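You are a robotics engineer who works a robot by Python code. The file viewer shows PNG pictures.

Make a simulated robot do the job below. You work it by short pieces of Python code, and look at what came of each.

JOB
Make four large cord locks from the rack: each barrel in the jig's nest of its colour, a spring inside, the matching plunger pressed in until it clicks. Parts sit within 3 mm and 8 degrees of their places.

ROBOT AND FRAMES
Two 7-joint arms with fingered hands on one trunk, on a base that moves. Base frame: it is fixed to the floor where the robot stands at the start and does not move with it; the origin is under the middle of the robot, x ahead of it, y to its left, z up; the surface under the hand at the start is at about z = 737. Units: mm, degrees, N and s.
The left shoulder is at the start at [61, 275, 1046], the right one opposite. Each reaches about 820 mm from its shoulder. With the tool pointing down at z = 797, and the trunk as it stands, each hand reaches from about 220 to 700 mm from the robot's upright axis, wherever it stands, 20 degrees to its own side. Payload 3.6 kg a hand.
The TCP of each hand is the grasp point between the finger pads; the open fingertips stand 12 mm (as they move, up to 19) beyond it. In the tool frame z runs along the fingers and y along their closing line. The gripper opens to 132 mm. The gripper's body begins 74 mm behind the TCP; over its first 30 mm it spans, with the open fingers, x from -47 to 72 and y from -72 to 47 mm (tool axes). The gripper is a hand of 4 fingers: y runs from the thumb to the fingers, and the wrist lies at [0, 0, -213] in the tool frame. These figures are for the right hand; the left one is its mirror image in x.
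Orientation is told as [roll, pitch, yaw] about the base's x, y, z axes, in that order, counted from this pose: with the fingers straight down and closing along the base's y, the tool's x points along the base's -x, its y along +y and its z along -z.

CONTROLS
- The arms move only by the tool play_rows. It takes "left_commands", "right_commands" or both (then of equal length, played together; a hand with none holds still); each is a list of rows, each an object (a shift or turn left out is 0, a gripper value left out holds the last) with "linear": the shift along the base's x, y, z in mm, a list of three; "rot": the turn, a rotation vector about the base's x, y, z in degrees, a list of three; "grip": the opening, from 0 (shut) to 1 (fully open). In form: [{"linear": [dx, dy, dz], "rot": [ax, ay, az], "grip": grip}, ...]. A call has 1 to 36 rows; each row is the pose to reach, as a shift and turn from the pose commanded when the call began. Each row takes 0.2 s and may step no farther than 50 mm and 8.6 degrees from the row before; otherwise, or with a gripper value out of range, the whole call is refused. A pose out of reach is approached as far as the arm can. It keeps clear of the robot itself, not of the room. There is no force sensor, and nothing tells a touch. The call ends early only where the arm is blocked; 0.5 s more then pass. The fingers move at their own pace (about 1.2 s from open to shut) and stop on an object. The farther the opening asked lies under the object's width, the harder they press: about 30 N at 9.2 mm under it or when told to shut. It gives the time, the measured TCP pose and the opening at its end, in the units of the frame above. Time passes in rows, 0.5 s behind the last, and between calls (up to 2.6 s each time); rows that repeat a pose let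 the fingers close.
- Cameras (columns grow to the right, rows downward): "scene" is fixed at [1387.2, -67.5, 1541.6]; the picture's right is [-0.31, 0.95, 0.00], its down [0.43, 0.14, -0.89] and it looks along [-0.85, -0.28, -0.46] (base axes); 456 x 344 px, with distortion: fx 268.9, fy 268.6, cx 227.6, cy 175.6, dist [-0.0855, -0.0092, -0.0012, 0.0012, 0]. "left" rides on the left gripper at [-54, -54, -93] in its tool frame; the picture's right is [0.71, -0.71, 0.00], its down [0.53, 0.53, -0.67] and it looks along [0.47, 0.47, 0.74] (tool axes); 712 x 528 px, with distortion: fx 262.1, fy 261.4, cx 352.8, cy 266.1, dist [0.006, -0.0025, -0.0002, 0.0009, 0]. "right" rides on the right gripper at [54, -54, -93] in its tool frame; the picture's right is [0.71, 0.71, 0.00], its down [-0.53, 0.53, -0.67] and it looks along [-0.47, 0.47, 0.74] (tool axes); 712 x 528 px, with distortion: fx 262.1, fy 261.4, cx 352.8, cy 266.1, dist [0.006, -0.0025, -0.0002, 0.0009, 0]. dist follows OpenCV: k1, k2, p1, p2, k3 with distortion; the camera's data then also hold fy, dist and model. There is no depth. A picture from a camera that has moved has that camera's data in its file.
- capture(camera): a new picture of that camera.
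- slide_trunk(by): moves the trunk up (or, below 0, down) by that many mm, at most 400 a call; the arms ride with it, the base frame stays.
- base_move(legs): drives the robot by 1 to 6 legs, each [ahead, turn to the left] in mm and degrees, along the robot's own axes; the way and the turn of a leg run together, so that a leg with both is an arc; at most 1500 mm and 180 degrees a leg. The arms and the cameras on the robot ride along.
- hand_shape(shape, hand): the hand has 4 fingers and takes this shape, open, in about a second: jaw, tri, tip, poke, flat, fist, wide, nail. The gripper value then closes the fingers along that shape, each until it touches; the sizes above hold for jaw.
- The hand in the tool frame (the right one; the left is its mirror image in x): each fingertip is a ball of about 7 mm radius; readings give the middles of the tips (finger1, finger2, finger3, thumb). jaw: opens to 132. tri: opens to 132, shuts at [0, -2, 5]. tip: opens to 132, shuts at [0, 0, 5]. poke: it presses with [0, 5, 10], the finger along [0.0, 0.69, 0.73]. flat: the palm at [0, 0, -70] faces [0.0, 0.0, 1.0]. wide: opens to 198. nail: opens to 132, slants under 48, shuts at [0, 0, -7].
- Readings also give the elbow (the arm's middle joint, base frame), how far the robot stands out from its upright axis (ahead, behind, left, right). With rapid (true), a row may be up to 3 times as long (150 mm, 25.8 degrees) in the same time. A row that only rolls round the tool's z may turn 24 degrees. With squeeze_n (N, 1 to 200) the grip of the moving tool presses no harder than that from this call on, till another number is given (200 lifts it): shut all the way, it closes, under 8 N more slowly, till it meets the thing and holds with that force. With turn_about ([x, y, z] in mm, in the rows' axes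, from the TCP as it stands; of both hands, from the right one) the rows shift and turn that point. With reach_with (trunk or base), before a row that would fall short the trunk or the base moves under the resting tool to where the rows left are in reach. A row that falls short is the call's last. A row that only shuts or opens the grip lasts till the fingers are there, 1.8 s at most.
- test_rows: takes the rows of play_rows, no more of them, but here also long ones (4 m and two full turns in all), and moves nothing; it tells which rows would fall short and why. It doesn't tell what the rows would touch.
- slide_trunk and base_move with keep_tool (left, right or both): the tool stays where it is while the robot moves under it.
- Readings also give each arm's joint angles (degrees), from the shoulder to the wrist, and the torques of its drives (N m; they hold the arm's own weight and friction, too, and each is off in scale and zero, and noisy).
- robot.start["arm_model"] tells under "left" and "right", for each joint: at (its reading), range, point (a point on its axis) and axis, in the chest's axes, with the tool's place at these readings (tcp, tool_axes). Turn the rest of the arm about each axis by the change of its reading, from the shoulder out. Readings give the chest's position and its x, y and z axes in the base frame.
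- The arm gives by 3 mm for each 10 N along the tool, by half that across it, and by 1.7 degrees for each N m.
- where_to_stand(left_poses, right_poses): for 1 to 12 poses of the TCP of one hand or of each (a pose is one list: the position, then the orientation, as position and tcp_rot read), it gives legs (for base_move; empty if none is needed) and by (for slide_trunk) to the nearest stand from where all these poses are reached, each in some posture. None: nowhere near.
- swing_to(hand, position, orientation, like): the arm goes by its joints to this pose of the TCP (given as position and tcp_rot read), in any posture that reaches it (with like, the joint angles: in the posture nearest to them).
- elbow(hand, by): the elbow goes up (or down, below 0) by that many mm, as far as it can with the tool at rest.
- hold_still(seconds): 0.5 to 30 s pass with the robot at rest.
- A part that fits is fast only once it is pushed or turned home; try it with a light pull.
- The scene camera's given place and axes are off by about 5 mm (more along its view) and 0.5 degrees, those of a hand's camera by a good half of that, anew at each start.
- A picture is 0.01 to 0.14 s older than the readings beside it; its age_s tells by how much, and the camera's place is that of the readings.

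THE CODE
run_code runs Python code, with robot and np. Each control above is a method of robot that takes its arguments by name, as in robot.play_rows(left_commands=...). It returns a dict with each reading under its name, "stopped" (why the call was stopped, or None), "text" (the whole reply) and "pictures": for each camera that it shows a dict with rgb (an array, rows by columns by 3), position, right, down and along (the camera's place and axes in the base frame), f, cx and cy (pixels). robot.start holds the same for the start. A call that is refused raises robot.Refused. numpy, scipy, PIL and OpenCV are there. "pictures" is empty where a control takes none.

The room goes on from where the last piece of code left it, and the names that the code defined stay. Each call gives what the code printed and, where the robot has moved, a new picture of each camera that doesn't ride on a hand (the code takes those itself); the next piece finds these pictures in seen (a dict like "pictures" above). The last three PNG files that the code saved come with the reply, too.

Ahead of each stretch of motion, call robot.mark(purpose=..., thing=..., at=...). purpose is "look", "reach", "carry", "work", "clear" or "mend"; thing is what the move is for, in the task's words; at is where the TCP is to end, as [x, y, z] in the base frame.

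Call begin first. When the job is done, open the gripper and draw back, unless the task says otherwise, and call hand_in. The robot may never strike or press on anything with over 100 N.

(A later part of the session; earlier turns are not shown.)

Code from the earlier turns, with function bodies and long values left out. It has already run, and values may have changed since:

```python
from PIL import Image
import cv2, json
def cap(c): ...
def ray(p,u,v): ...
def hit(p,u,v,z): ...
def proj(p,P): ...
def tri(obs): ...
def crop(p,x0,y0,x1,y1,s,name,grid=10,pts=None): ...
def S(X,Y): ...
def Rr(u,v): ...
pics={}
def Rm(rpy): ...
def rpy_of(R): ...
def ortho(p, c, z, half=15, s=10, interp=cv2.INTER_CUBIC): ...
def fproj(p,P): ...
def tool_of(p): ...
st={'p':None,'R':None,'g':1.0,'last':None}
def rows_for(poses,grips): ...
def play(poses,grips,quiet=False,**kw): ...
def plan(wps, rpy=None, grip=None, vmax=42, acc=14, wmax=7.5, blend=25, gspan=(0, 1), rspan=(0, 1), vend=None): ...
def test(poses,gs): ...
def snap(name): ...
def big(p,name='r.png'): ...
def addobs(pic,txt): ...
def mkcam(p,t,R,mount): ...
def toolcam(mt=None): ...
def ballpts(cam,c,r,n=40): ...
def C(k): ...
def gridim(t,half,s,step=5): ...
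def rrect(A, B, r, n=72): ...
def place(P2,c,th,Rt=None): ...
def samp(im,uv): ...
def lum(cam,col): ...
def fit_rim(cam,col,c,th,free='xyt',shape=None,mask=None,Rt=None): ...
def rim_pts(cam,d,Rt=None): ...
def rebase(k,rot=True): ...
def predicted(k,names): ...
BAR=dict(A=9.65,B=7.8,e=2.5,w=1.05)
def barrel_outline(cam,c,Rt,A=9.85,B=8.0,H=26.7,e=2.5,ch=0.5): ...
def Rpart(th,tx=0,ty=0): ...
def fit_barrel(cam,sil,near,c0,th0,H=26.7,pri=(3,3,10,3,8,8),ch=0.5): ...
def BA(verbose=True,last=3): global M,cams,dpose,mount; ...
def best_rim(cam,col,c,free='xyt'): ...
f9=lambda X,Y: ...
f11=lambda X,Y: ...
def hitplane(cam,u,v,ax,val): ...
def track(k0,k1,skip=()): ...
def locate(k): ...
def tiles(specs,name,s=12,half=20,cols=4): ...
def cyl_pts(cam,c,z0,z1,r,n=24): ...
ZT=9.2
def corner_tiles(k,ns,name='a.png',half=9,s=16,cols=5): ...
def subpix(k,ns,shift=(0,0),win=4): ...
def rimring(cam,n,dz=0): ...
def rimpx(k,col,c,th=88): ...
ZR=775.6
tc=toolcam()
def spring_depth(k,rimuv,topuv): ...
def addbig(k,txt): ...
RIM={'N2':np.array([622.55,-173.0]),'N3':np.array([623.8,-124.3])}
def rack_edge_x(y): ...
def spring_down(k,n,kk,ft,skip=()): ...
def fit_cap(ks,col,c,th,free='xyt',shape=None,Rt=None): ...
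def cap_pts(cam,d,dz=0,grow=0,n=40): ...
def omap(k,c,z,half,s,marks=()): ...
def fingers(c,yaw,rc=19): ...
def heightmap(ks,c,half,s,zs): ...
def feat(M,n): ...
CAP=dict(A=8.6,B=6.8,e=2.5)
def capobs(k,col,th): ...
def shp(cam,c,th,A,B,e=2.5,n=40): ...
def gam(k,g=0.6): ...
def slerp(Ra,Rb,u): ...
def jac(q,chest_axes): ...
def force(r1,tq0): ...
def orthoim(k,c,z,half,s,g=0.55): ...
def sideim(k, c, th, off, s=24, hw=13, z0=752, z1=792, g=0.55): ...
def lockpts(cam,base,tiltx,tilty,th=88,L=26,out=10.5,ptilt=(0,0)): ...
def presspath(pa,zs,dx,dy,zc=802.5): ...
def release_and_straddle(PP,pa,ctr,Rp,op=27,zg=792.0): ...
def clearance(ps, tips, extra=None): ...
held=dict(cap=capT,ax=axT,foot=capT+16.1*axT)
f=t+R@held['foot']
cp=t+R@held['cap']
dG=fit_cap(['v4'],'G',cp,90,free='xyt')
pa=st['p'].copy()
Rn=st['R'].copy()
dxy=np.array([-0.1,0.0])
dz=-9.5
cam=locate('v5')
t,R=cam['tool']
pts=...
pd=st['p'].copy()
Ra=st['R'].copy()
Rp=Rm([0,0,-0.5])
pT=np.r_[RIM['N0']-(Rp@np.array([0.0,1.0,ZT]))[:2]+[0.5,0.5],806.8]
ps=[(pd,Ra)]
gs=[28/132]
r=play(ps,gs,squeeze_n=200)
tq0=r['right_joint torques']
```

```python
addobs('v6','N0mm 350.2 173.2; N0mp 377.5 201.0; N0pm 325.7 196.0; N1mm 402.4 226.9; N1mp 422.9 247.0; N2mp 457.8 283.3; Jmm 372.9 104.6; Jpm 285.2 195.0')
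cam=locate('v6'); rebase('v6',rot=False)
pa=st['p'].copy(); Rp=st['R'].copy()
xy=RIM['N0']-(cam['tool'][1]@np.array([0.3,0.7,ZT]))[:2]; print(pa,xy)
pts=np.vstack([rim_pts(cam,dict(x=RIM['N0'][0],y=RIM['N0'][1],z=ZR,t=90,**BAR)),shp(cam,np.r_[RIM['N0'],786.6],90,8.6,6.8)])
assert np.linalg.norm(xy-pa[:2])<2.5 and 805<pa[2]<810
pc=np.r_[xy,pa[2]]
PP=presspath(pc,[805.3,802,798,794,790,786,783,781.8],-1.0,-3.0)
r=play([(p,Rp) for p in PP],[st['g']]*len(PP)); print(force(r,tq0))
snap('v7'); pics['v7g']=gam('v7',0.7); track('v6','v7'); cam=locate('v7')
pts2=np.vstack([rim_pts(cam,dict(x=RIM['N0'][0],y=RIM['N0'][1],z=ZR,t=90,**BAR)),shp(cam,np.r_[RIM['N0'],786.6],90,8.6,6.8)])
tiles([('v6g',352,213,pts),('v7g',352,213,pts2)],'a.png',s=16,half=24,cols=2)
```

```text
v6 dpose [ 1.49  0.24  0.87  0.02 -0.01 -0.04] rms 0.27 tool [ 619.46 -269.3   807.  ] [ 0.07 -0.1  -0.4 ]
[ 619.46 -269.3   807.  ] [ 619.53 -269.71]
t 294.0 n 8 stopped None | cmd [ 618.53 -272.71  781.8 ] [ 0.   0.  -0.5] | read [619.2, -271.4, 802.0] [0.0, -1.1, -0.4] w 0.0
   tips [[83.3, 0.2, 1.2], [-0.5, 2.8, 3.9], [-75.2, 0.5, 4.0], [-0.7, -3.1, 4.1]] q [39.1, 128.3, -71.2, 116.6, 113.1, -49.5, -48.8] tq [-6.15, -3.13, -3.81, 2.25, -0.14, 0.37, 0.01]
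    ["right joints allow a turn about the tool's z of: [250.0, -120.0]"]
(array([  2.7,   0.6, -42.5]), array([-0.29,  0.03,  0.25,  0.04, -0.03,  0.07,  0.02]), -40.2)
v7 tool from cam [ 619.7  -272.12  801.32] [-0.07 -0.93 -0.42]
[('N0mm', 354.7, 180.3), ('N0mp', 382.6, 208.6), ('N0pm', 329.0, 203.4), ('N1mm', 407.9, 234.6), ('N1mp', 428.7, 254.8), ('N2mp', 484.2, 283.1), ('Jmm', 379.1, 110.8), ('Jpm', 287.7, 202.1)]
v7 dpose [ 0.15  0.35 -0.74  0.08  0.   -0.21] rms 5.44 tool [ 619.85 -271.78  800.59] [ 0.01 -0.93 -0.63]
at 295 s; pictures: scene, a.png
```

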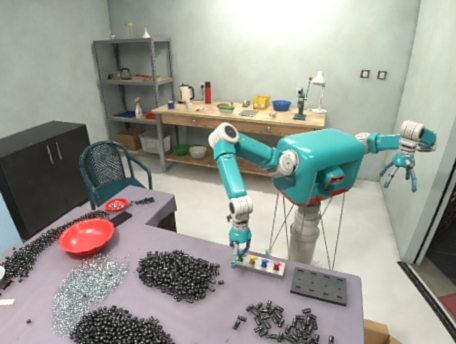

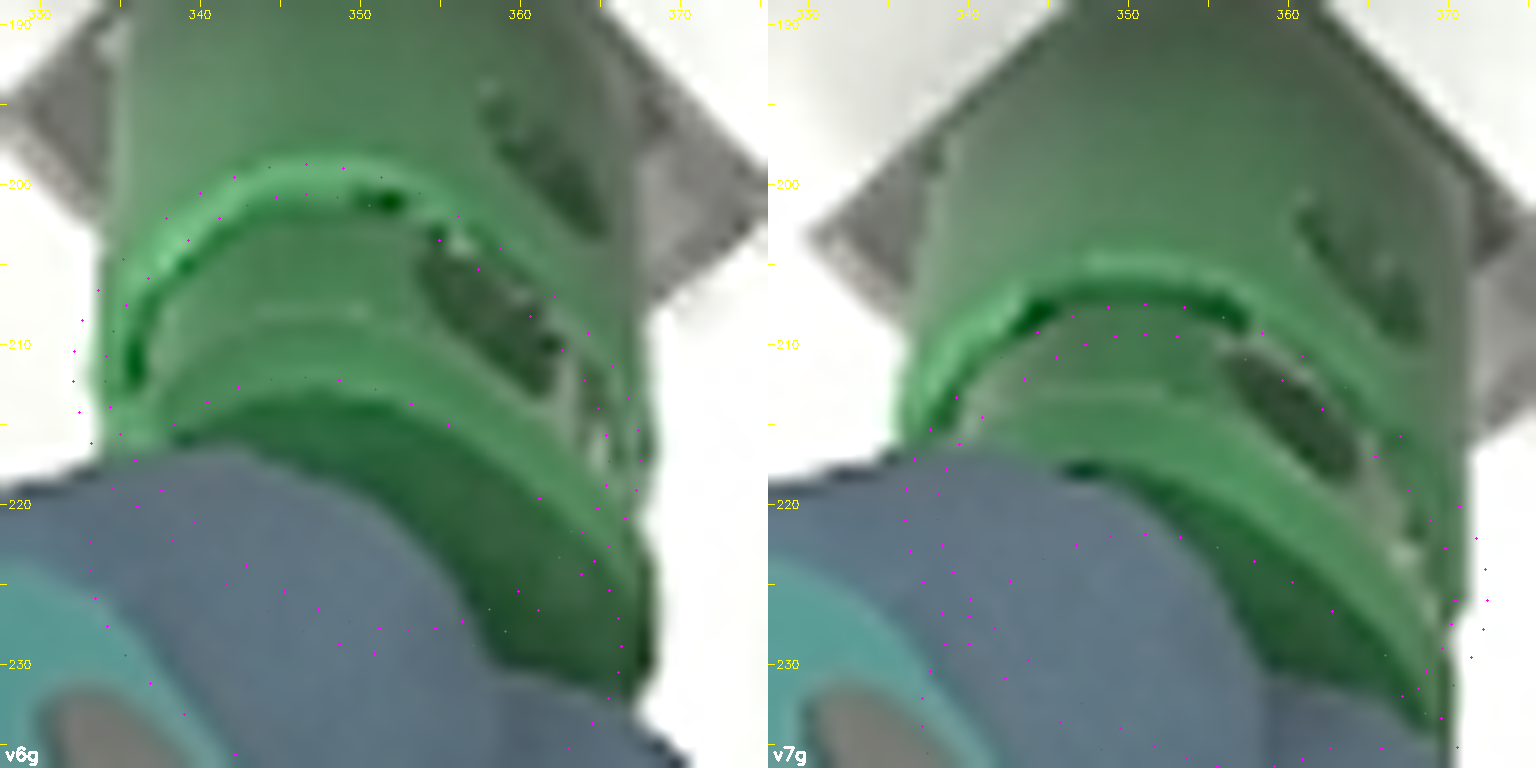

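```python
ctr=RIM['N0']-(Rp@np.array([0,0,ZT]))[:2]; print(ctr)
robot.mark(purpose='work',thing='green plunger',at=[float(ctr[0]),float(ctr[1]),797.0])
r=release_and_straddle(PP,pc,ctr,Rp,op=30,zg=793.0)
snap('v8'); pics['v8g']=gam('v8',0.7)
tiles([('v8g',350,222,None),('u7g',350,222,None)],'a.png',s=10,half=44,cols=2)
```

```text
[ 619.25 -269.  ]
t 297.7 n 10 stopped None | cmd [ 619.25 -269.    793.  ] [ 0.   0.  -0.5] | read [618.8, -270.3, 794.0] [0.1, -0.1, -0.5] w 30.4
   tips [[95.1, 0.0, -8.7], [-0.2, 20.8, 4.7], [-89.0, 0.0, -4.2], [-0.2, -21.6, 5.2]] q [38.8, 127.7, -71.1, 116.8, 112.9, -49.6, -48.2] tq [1.12, 9.07, 4.0, -1.48, -0.03, -0.04, 0.03]
    ["right joints allow a turn about the tool's z of: [250.0, -120.0]"]
v8 tool from cam [ 618.13 -270.57  792.7 ] [ 0.02 -0.08 -0.43]
at 298 s; pictures: scene, a.png
```

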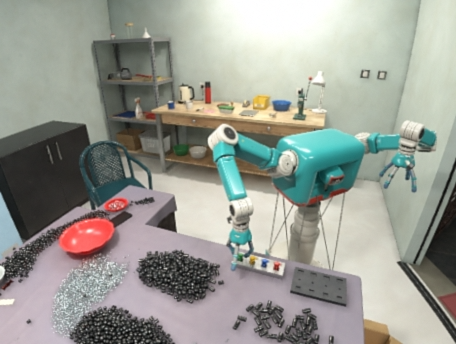

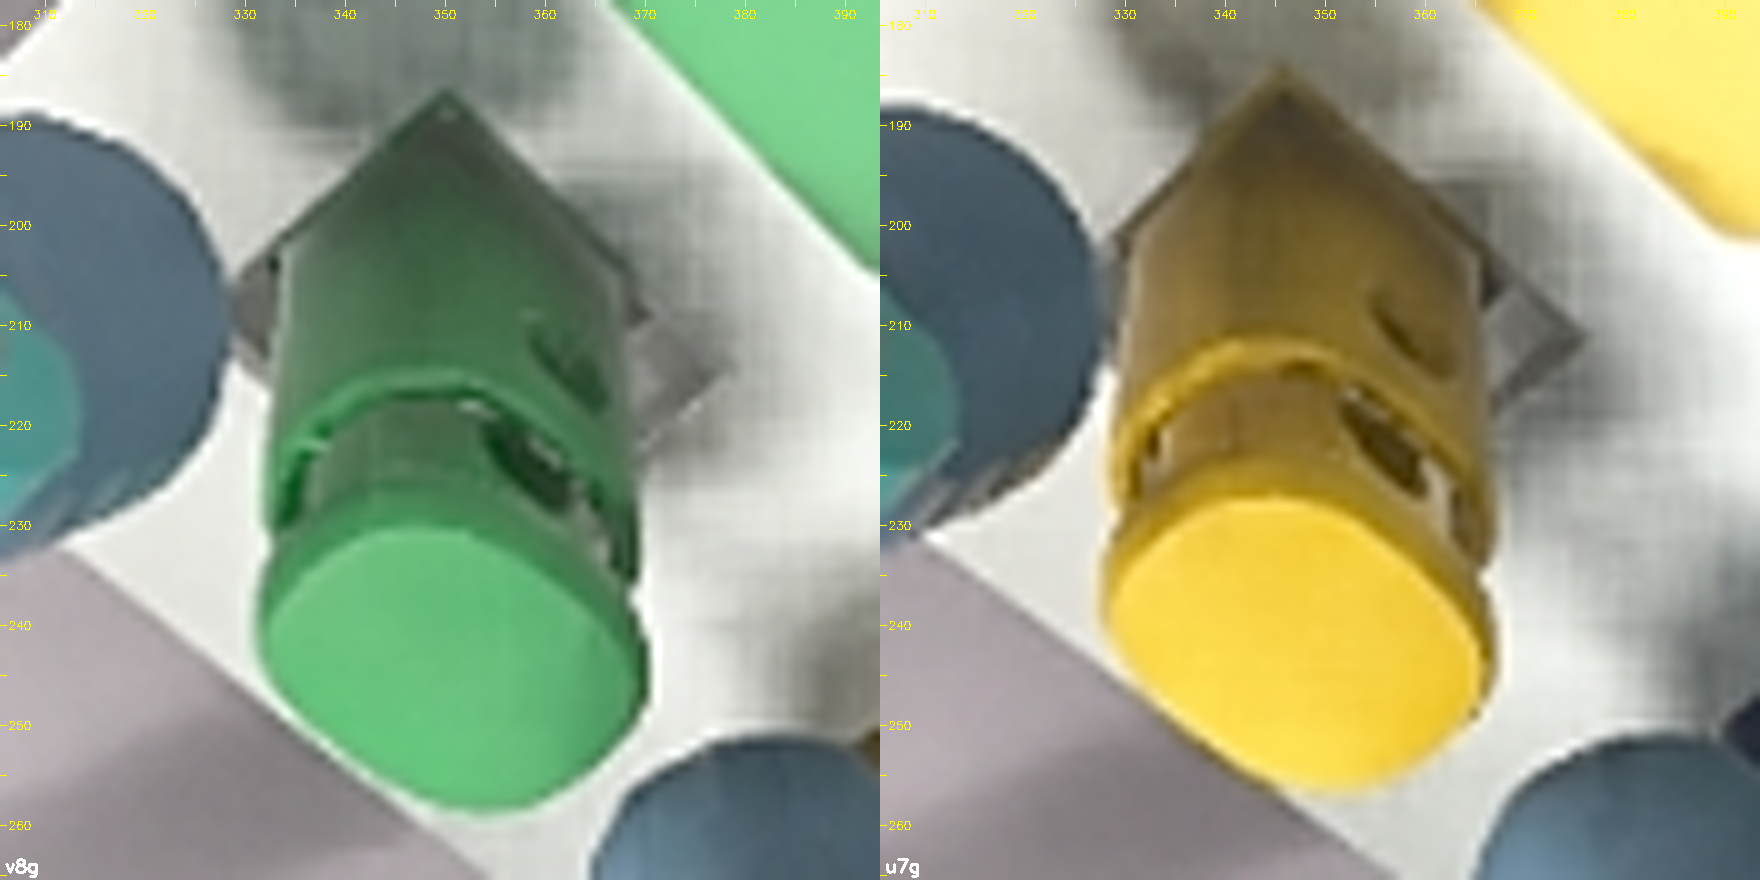

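```python
q_=hitplane(tc,350.6,244.0,2,6.3); print(q_)
pa=st['p']+np.r_[(Rp@np.array([q_[0],q_[1],0]))[:2],0.3]
r=play([(pa,Rp),(pa,Rp),(pa+[0,0,2.0],Rp),(pa+[0,0,4.0],Rp)],[24/132,0,0,0],squeeze_n=4)
snap('v9'); pics['v9g']=gam('v9',0.7)
tiles([('v8g',350,222,None),('v9g',350,222,None)],'a.png',s=10,half=44,cols=2)
```

```text
[0.44 0.64 6.3 ]
t 303.4 n 4 stopped None | cmd [ 618.82 -268.35  797.3 ] [ 0.   0.  -0.5] | read [618.6, -270.4, 799.1] [0.1, -0.1, -0.4] w 17.1
   tips [[85.5, 0.3, -1.2], [0.3, 12.4, 4.9], [-87.0, 0.1, -1.6], [0.4, -15.6, 5.5]] q [39.0, 128.2, -70.8, 117.0, 113.3, -50.2, -48.4] tq [1.63, 9.43, 4.0, -1.39, 0.07, -0.07, 0.0]
    ["right joints allow a turn about the tool's z of: [250.0, -120.0]"]
v9 tool from cam [ 618.43 -270.32  796.86] [ 0.03 -0.04 -0.39]
at 304 s; pictures: scene, a.png
```

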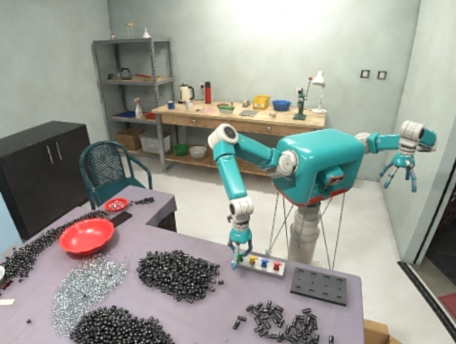

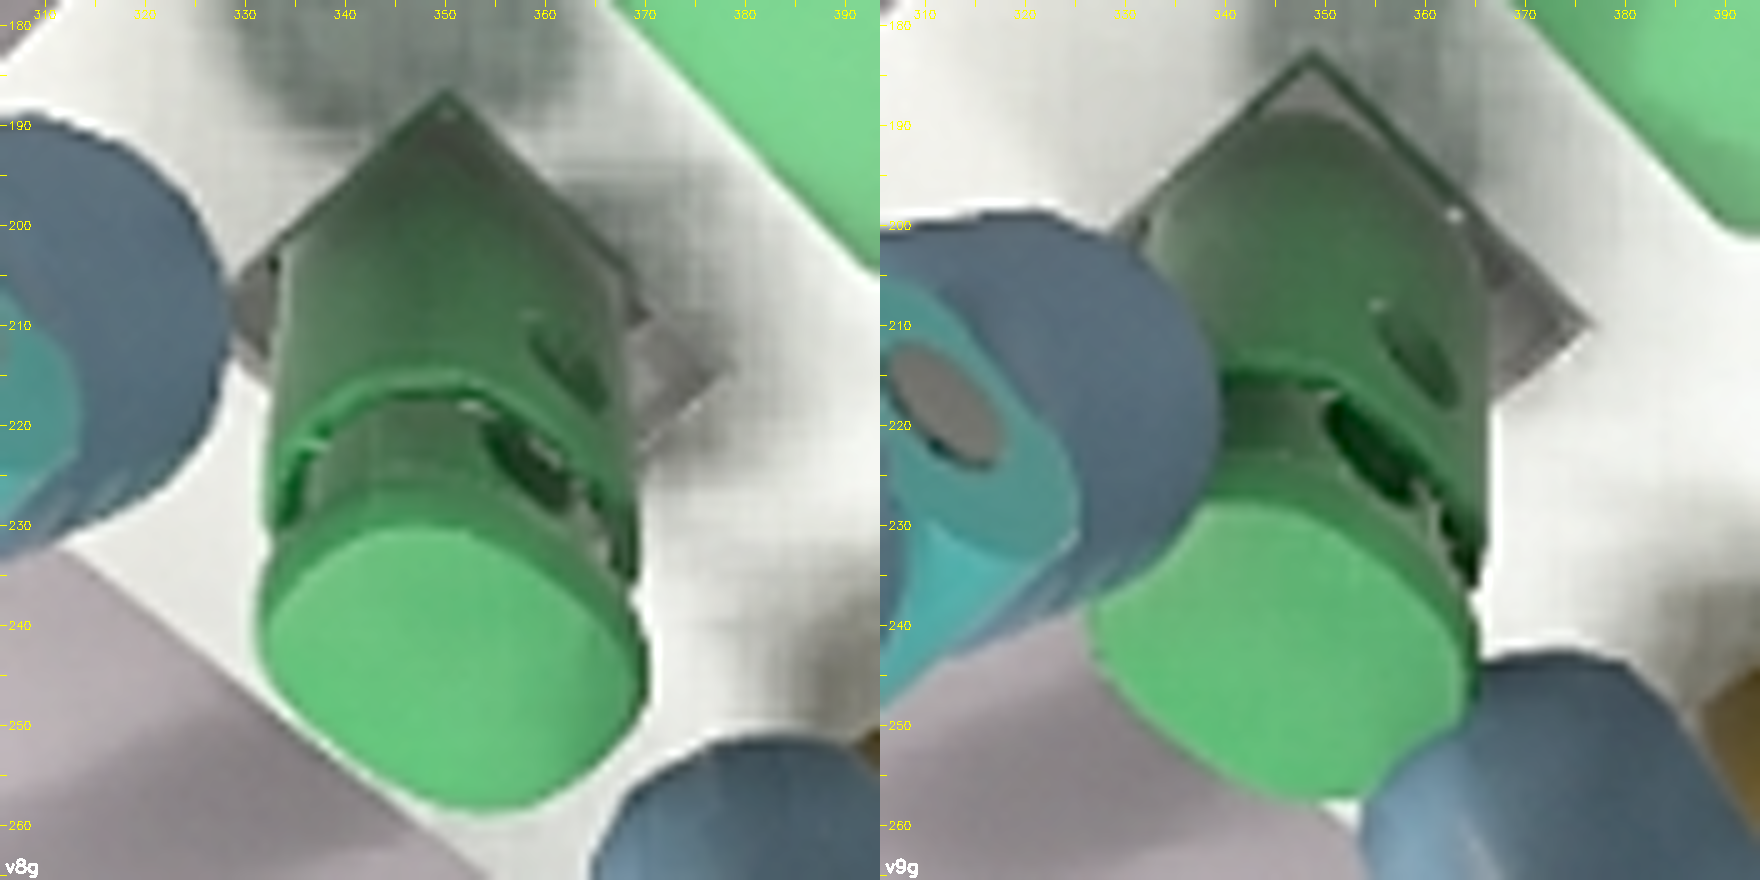

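```python
pa=st['p'].copy()
robot.mark(purpose='clear',thing='green lock',at=[590.0,-230.0,900.0])
r=play([(pa+[0,0.4,-2.4],Rp),(pa+[0,0.7,-4.2],Rp),(pa+[0,0.7,-4.2],Rp),(pa+[0,0.7,-4.2],Rp)],[0,0,0,30/132])
snap('v10'); pics['v10g']=gam('v10',0.7)
tiles([('v8g',350,222,None),('v10g',350,222,None)],'a.png',s=8,half=44,cols=2)
for p in ([590,-230,900],[600,-200,890],[580,-220,880],[600,-240,880]):
    cam=mkcam(pics['v10'],np.array(p,float),Rp,mount)
    print(p,fproj(cam,np.array([np.r_[RIM[n],780] for n in ('N0','N1','N2','N3')])).round(0).tolist())
print('open tips',fproj(tc,np.array([[0,73,9],[0,-73,9],[0,60,-35],[0,-60,-35],[96,0,-5],[-96,0,-5]],float)).round(0).tolist())
```

```text
t 306.4 n 4 stopped None | cmd [ 618.82 -267.65  793.1 ] [ 0.   0.  -0.5] | read [618.9, -267.7, 794.7] [0.1, -0.1, -0.4] w 30.7
   tips [[96.3, -0.3, -9.0], [0.4, 21.0, 5.9], [-91.9, 0.8, -5.9], [-0.3, -21.1, 5.1]] q [38.7, 127.6, -70.8, 117.0, 112.7, -49.6, -47.8] tq [1.53, 9.62, 4.13, -1.46, 0.03, -0.09, 0.01]
    ["right joints allow a turn about the tool's z of: [250.0, -120.0]"]
v10 tool from cam [ 618.85 -268.93  793.83] [ 0.03 -0.11 -0.4 ]
[590, -230, 900] [[286.0, 146.0], [333.0, 189.0], [369.0, 223.0], [400.0, 252.0]]
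[600, -200, 890] [[255.0, 106.0], [311.0, 159.0], [354.0, 202.0], [390.0, 235.0]]
[580, -220, 880] [[261.0, 156.0], [314.0, 200.0], [355.0, 236.0], [389.0, 265.0]]
[600, -240, 880] [[301.0, 155.0], [349.0, 200.0], [386.0, 236.0], [418.0, 265.0]]
open tips [[436.0, 309.0], [193.0, 116.0], [443.0, 373.0], [165.0, 208.0], [615.0, 58.0], [237.0, 345.0]]
at 307 s; pictures: scene, a.png
```

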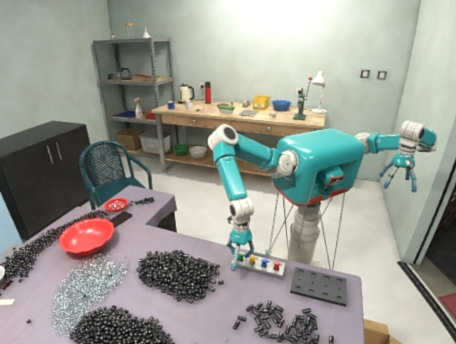

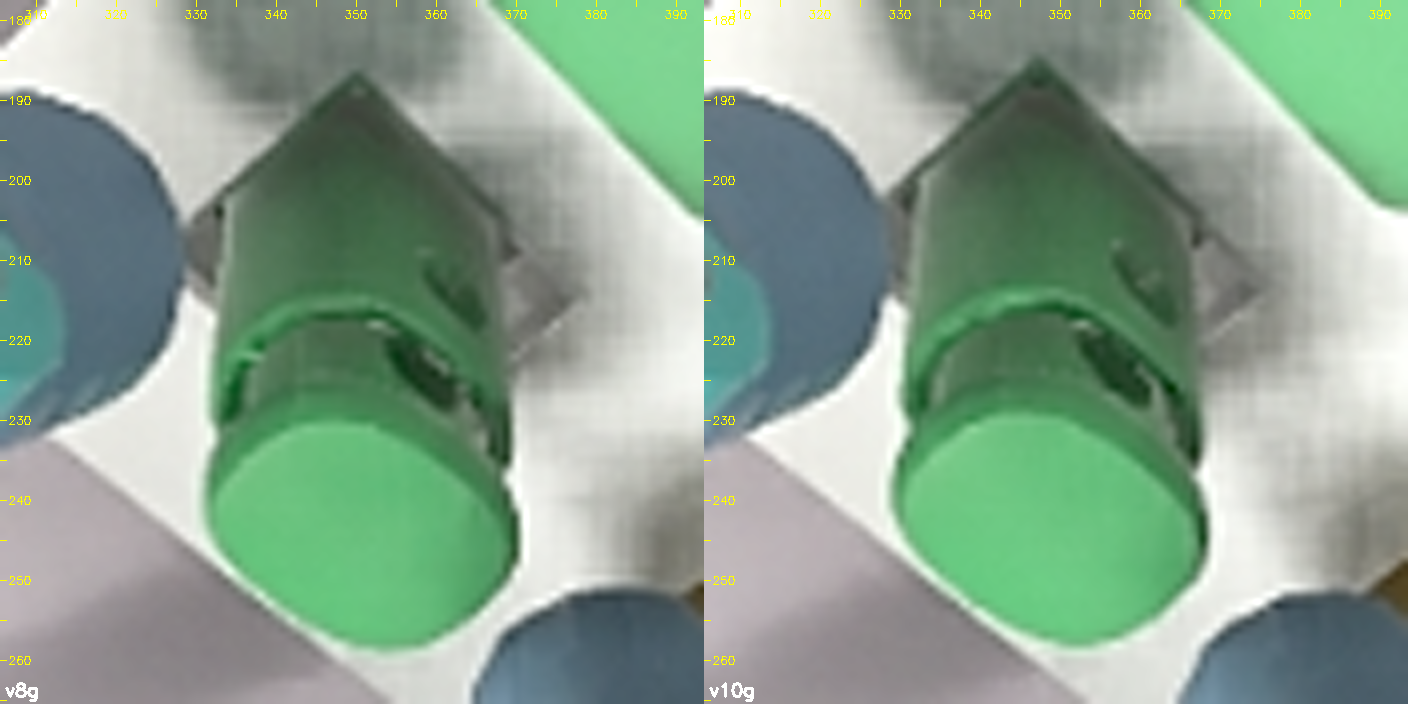

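```python
pa=st['p'].copy()
end=[595.0,-250.0,900.0]
robot.mark(purpose='clear',thing='green lock',at=end)
ps,gs=plan([[pa[0],pa[1],840],end],grip=1.0,vmax=36,acc=9,blend=22,gspan=(0.48,1),vend=9)
for (p,R_),g in zip(ps,gs): print(p,round(g*132))
print(test(ps,gs)[:60])
r=play(ps,gs,squeeze_n=200)
snap('w1'); big(pics['w1'])
crop(gam('w1',0.8),270,110,470,300,6,'a.png',grid=20)
corner_tiles('w1',['Jmm','Jpm','Jmp','N0mm','N0mp','N1mm','N1mp','N2mp','N3mp','N2mm'],'b.png',cols=5)
```

```text
[ 618.82 -267.65  796.63] 30
[ 618.82 -267.65  807.23] 30
[ 618.62 -267.5   824.89] 30
[ 614.6  -264.53  849.04] 34
[ 606.32 -258.39  871.49] 58
[ 600.03 -253.73  887.33] 83
[ 596.26 -250.93  896.83] 107
[ 595. -250.  900.] 132
every row is in reach
right fingertips at the last pose, as 
t 309.5 n 8 stopped None | cmd [ 595. -250.  900.] [ 0.   0.  -0.5] | read [594.1, -250.1, 902.2] [0.1, -0.1, -0.4] w 111.7
   tips [[96.3, -0.3, -9.0], [-0.2, 65.1, 6.0], [-93.7, -0.8, -8.1], [-0.1, -66.2, 6.5]] q [47.0, 138.9, -61.8, 120.9, 122.2, -65.5, -48.6] tq [0.32, 6.9, 4.1, -2.45, 0.03, -0.07, -0.04]
    ["right joints allow a turn about the tool's z of: [230.0, -130.0]"]
w1 tool from cam [ 595.39 -250.01  900.11] [ 0.03 -0.09 -0.38]
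{'Jmm': [323.0, 81.7], 'Jpm': [270.5, 146.3], 'Jmp': [456.9, 240.8], 'N0mm': [312.9, 129.9], 'N0mp': [333.6, 151.4], 'N1mm': [353.3, 171.9], 'N1mp': [370.1, 189.4], 'N2mp': [400.3, 220.8], 'N3mp': [425.6, 247.1], 'N2mm': [386.3, 206.3]}
at 310 s; pictures: scene, r.png, a.png, b.png
```

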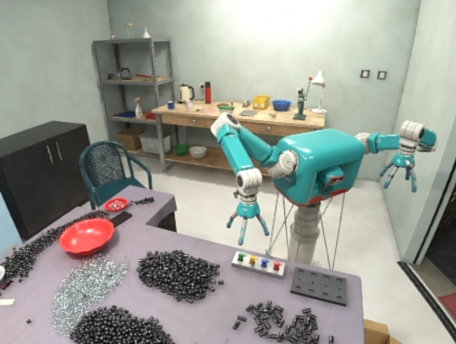

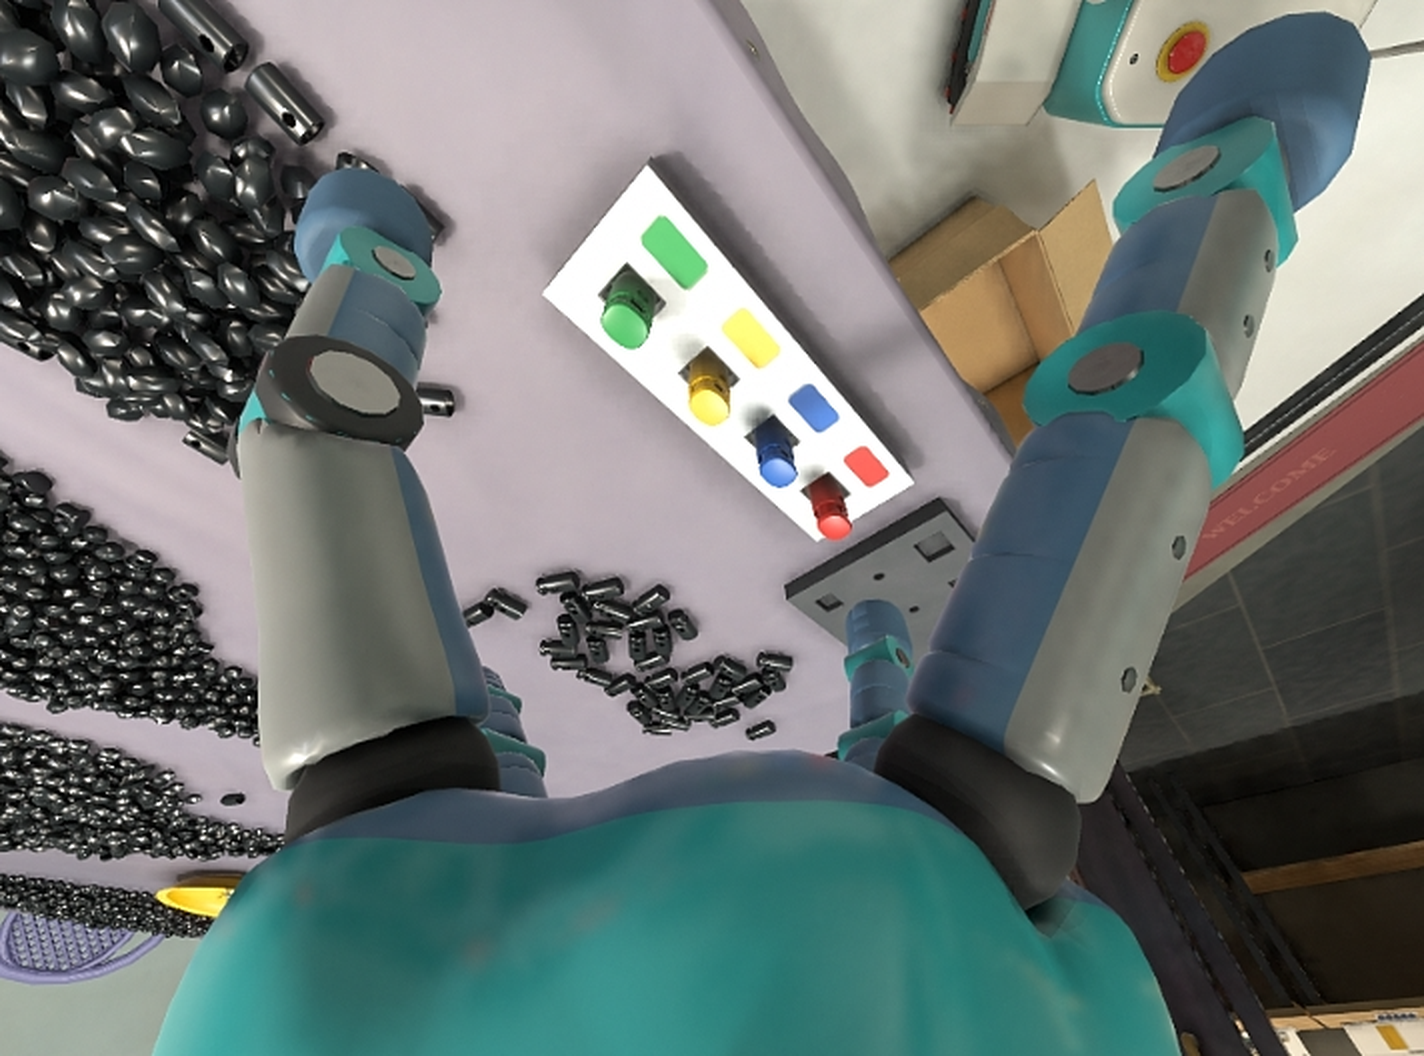

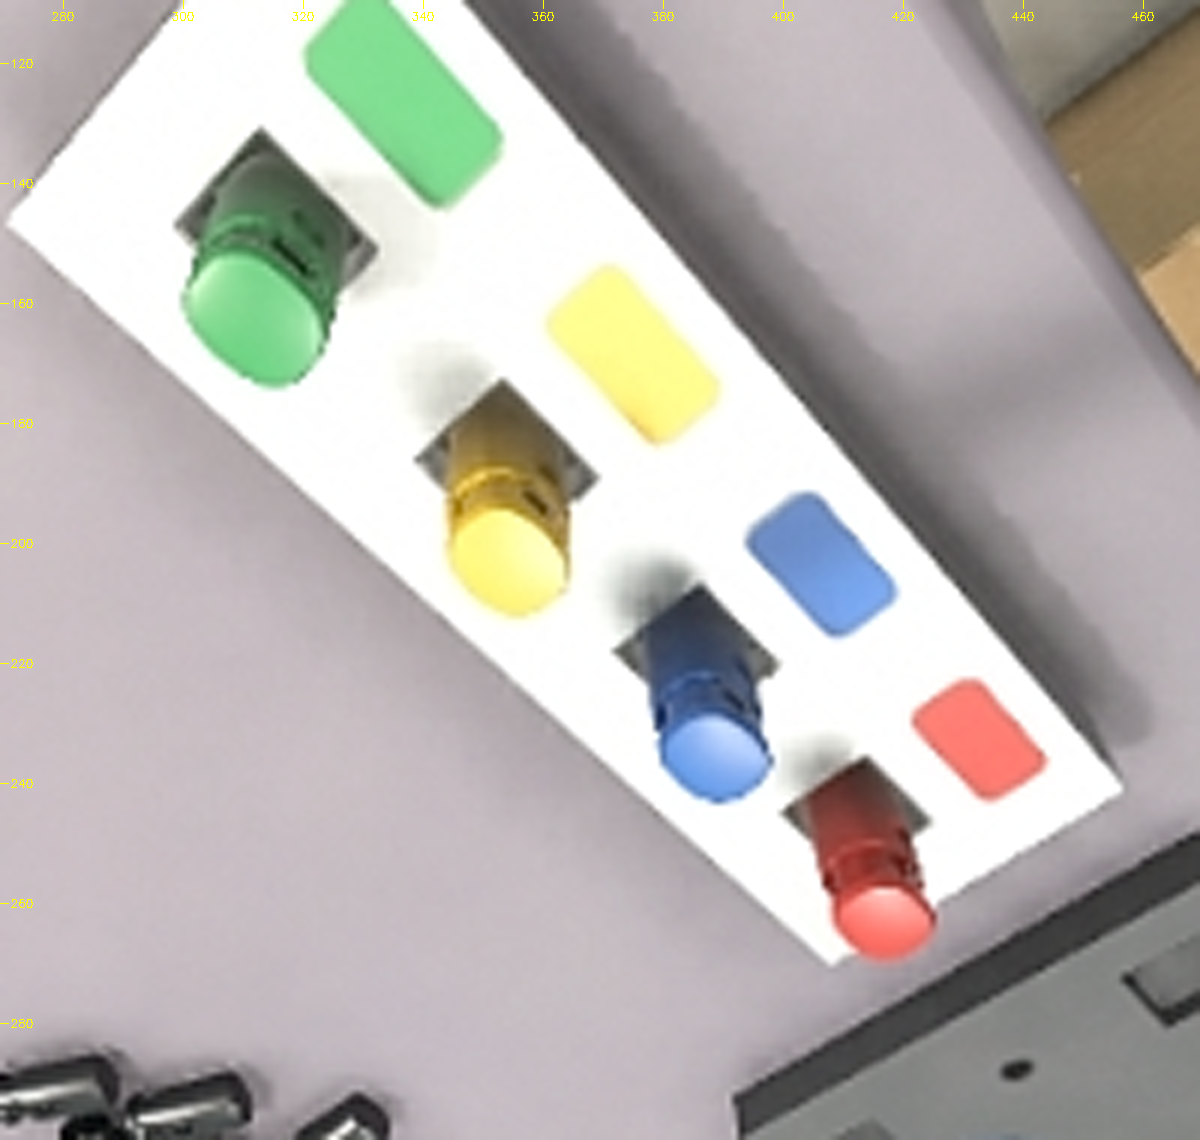

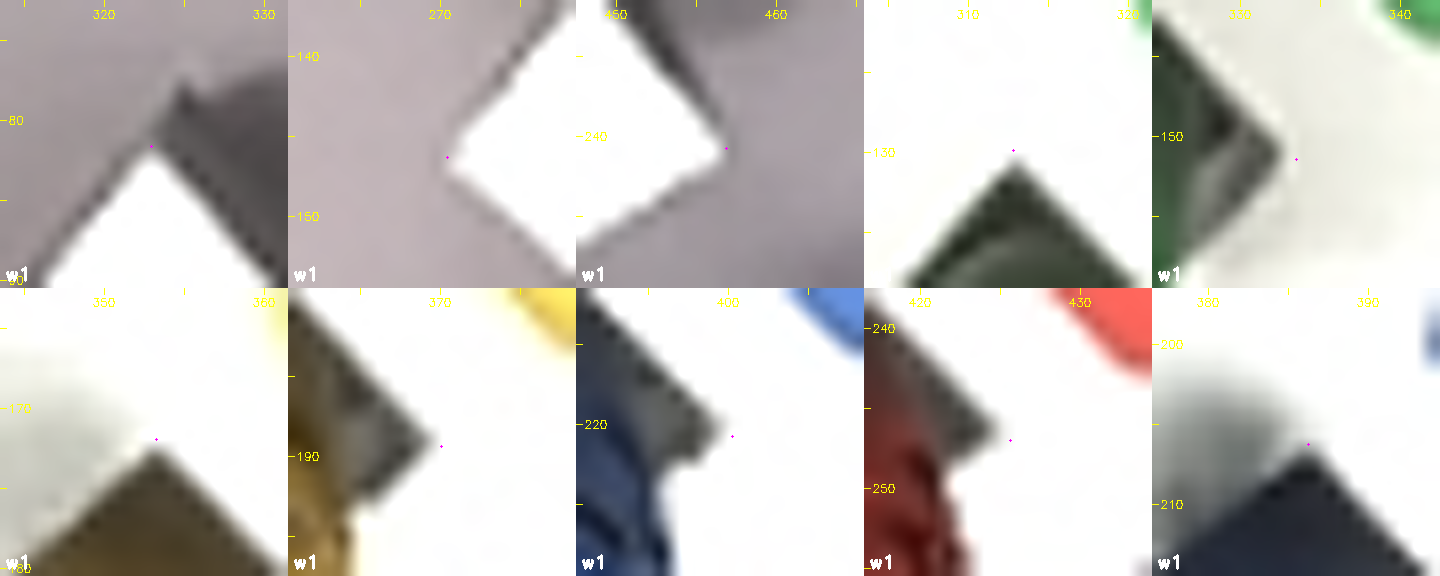

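```python
addobs('w1','Jmm 323.0 81.5; Jpm 270.4 146.5; Jmp 457.0 241.0; N0mm 313.0 130.1; N0mp 333.3 151.1; N1mm 353.2 172.1; N1mp 369.8 189.0; N2mp 400.0 220.4; N3mp 425.3 246.7; N2mm 386.3 206.2')
cam=locate('w1'); pics['w1g']=gam('w1',0.8)
T=[]
for n,col in (('N0','G'),('N1','Y'),('N2','B'),('N3','R')):
    nc=np.mean([feat(M,n+s) for s in ('pp','pm','mp','mm')],0)
    e=feat(M,n+'pp')-feat(M,n+'pm')
    dd=dict(x=nc[0],y=nc[1],z=786.6,t=88,**CAP)
    uv=fproj(cam,np.array([[nc[0],nc[1],786.6]]))[0]
    print(n,col,'nest',nc.round(1),'heading',np.degrees(np.arctan2(e[1],e[0])).round(1),'ideal cap px',uv.round(1))
    T.append(('w1g',uv[0],uv[1]-4,np.vstack([cap_pts(cam,dd),shp(cam,np.r_[nc[:2],ZR],88,9.65,7.8,n=24)])))
tiles(T,'a.png',s=14,half=17,cols=4)
sc=robot.capture(camera='scene')['pictures']['scene']
Image.fromarray(np.hstack([cv2.resize(robot.start['pictures']['scene']['rgb'][200:344,120:400],None,fx=3,fy=3,interpolation=cv2.INTER_CUBIC),cv2.resize(sc['rgb'][200:344,120:400],None,fx=3,fy=3,interpolation=cv2.INTER_CUBIC)])).save('b.png')
```

```text
w1 dpose [-0.06  0.04  0.22  0.01 -0.    0.  ] rms 0.21 tool [ 595.33 -249.97  900.33] [ 0.04 -0.09 -0.37]
N0 G nest [ 618.7 -268.3  757.8] heading 88.0 ideal cap px [311.8 162.4]
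N1 Y nest [ 620.4 -220.4  757.8] heading 88.0 ideal cap px [354.2 202.9]
N2 B nest [ 622.  -172.5  757.8] heading 88.0 ideal cap px [388.6 235.8]
N3 R nest [ 623.7 -124.6  757.8] heading 88.0 ideal cap px [417.  262.9]
at 313 s; pictures: a.png, b.png
```

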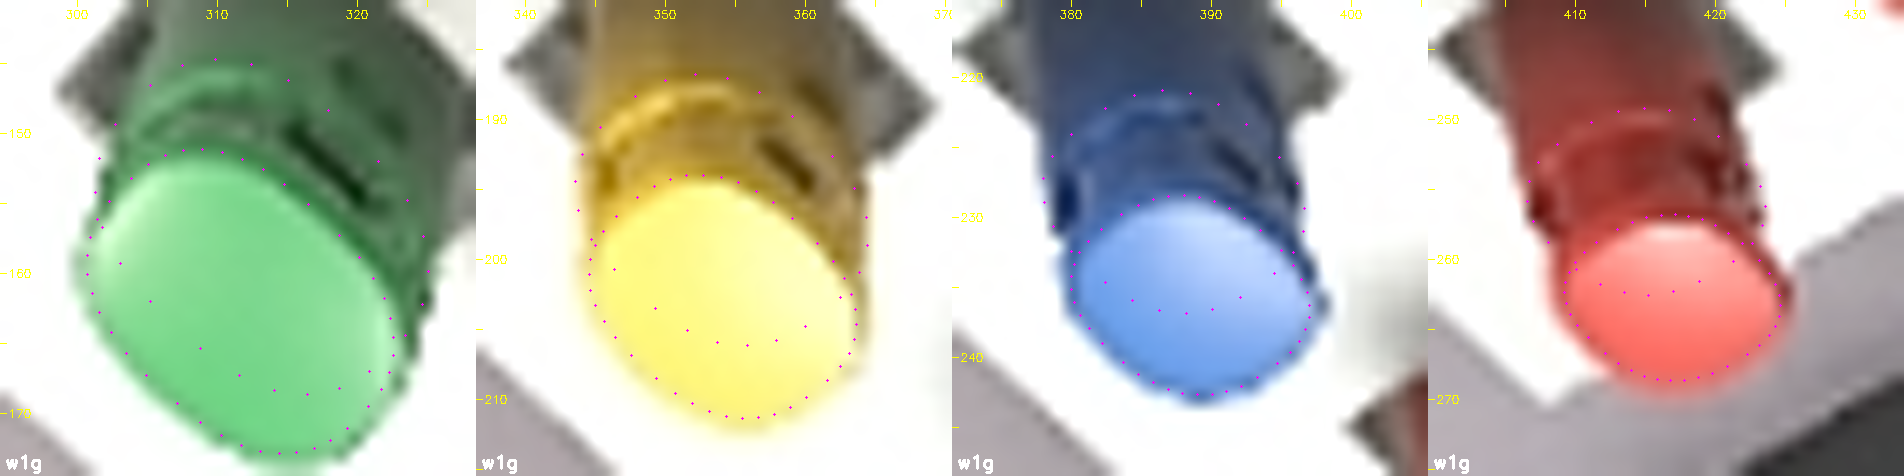

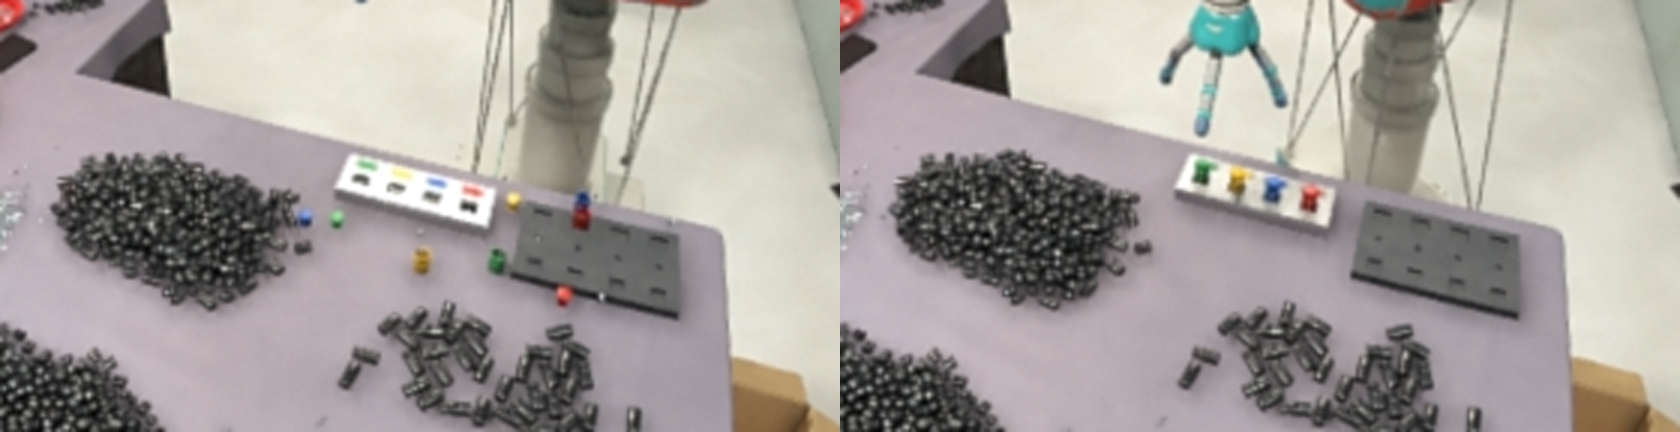

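Request:
hand_in()

```text
Handed in.
```

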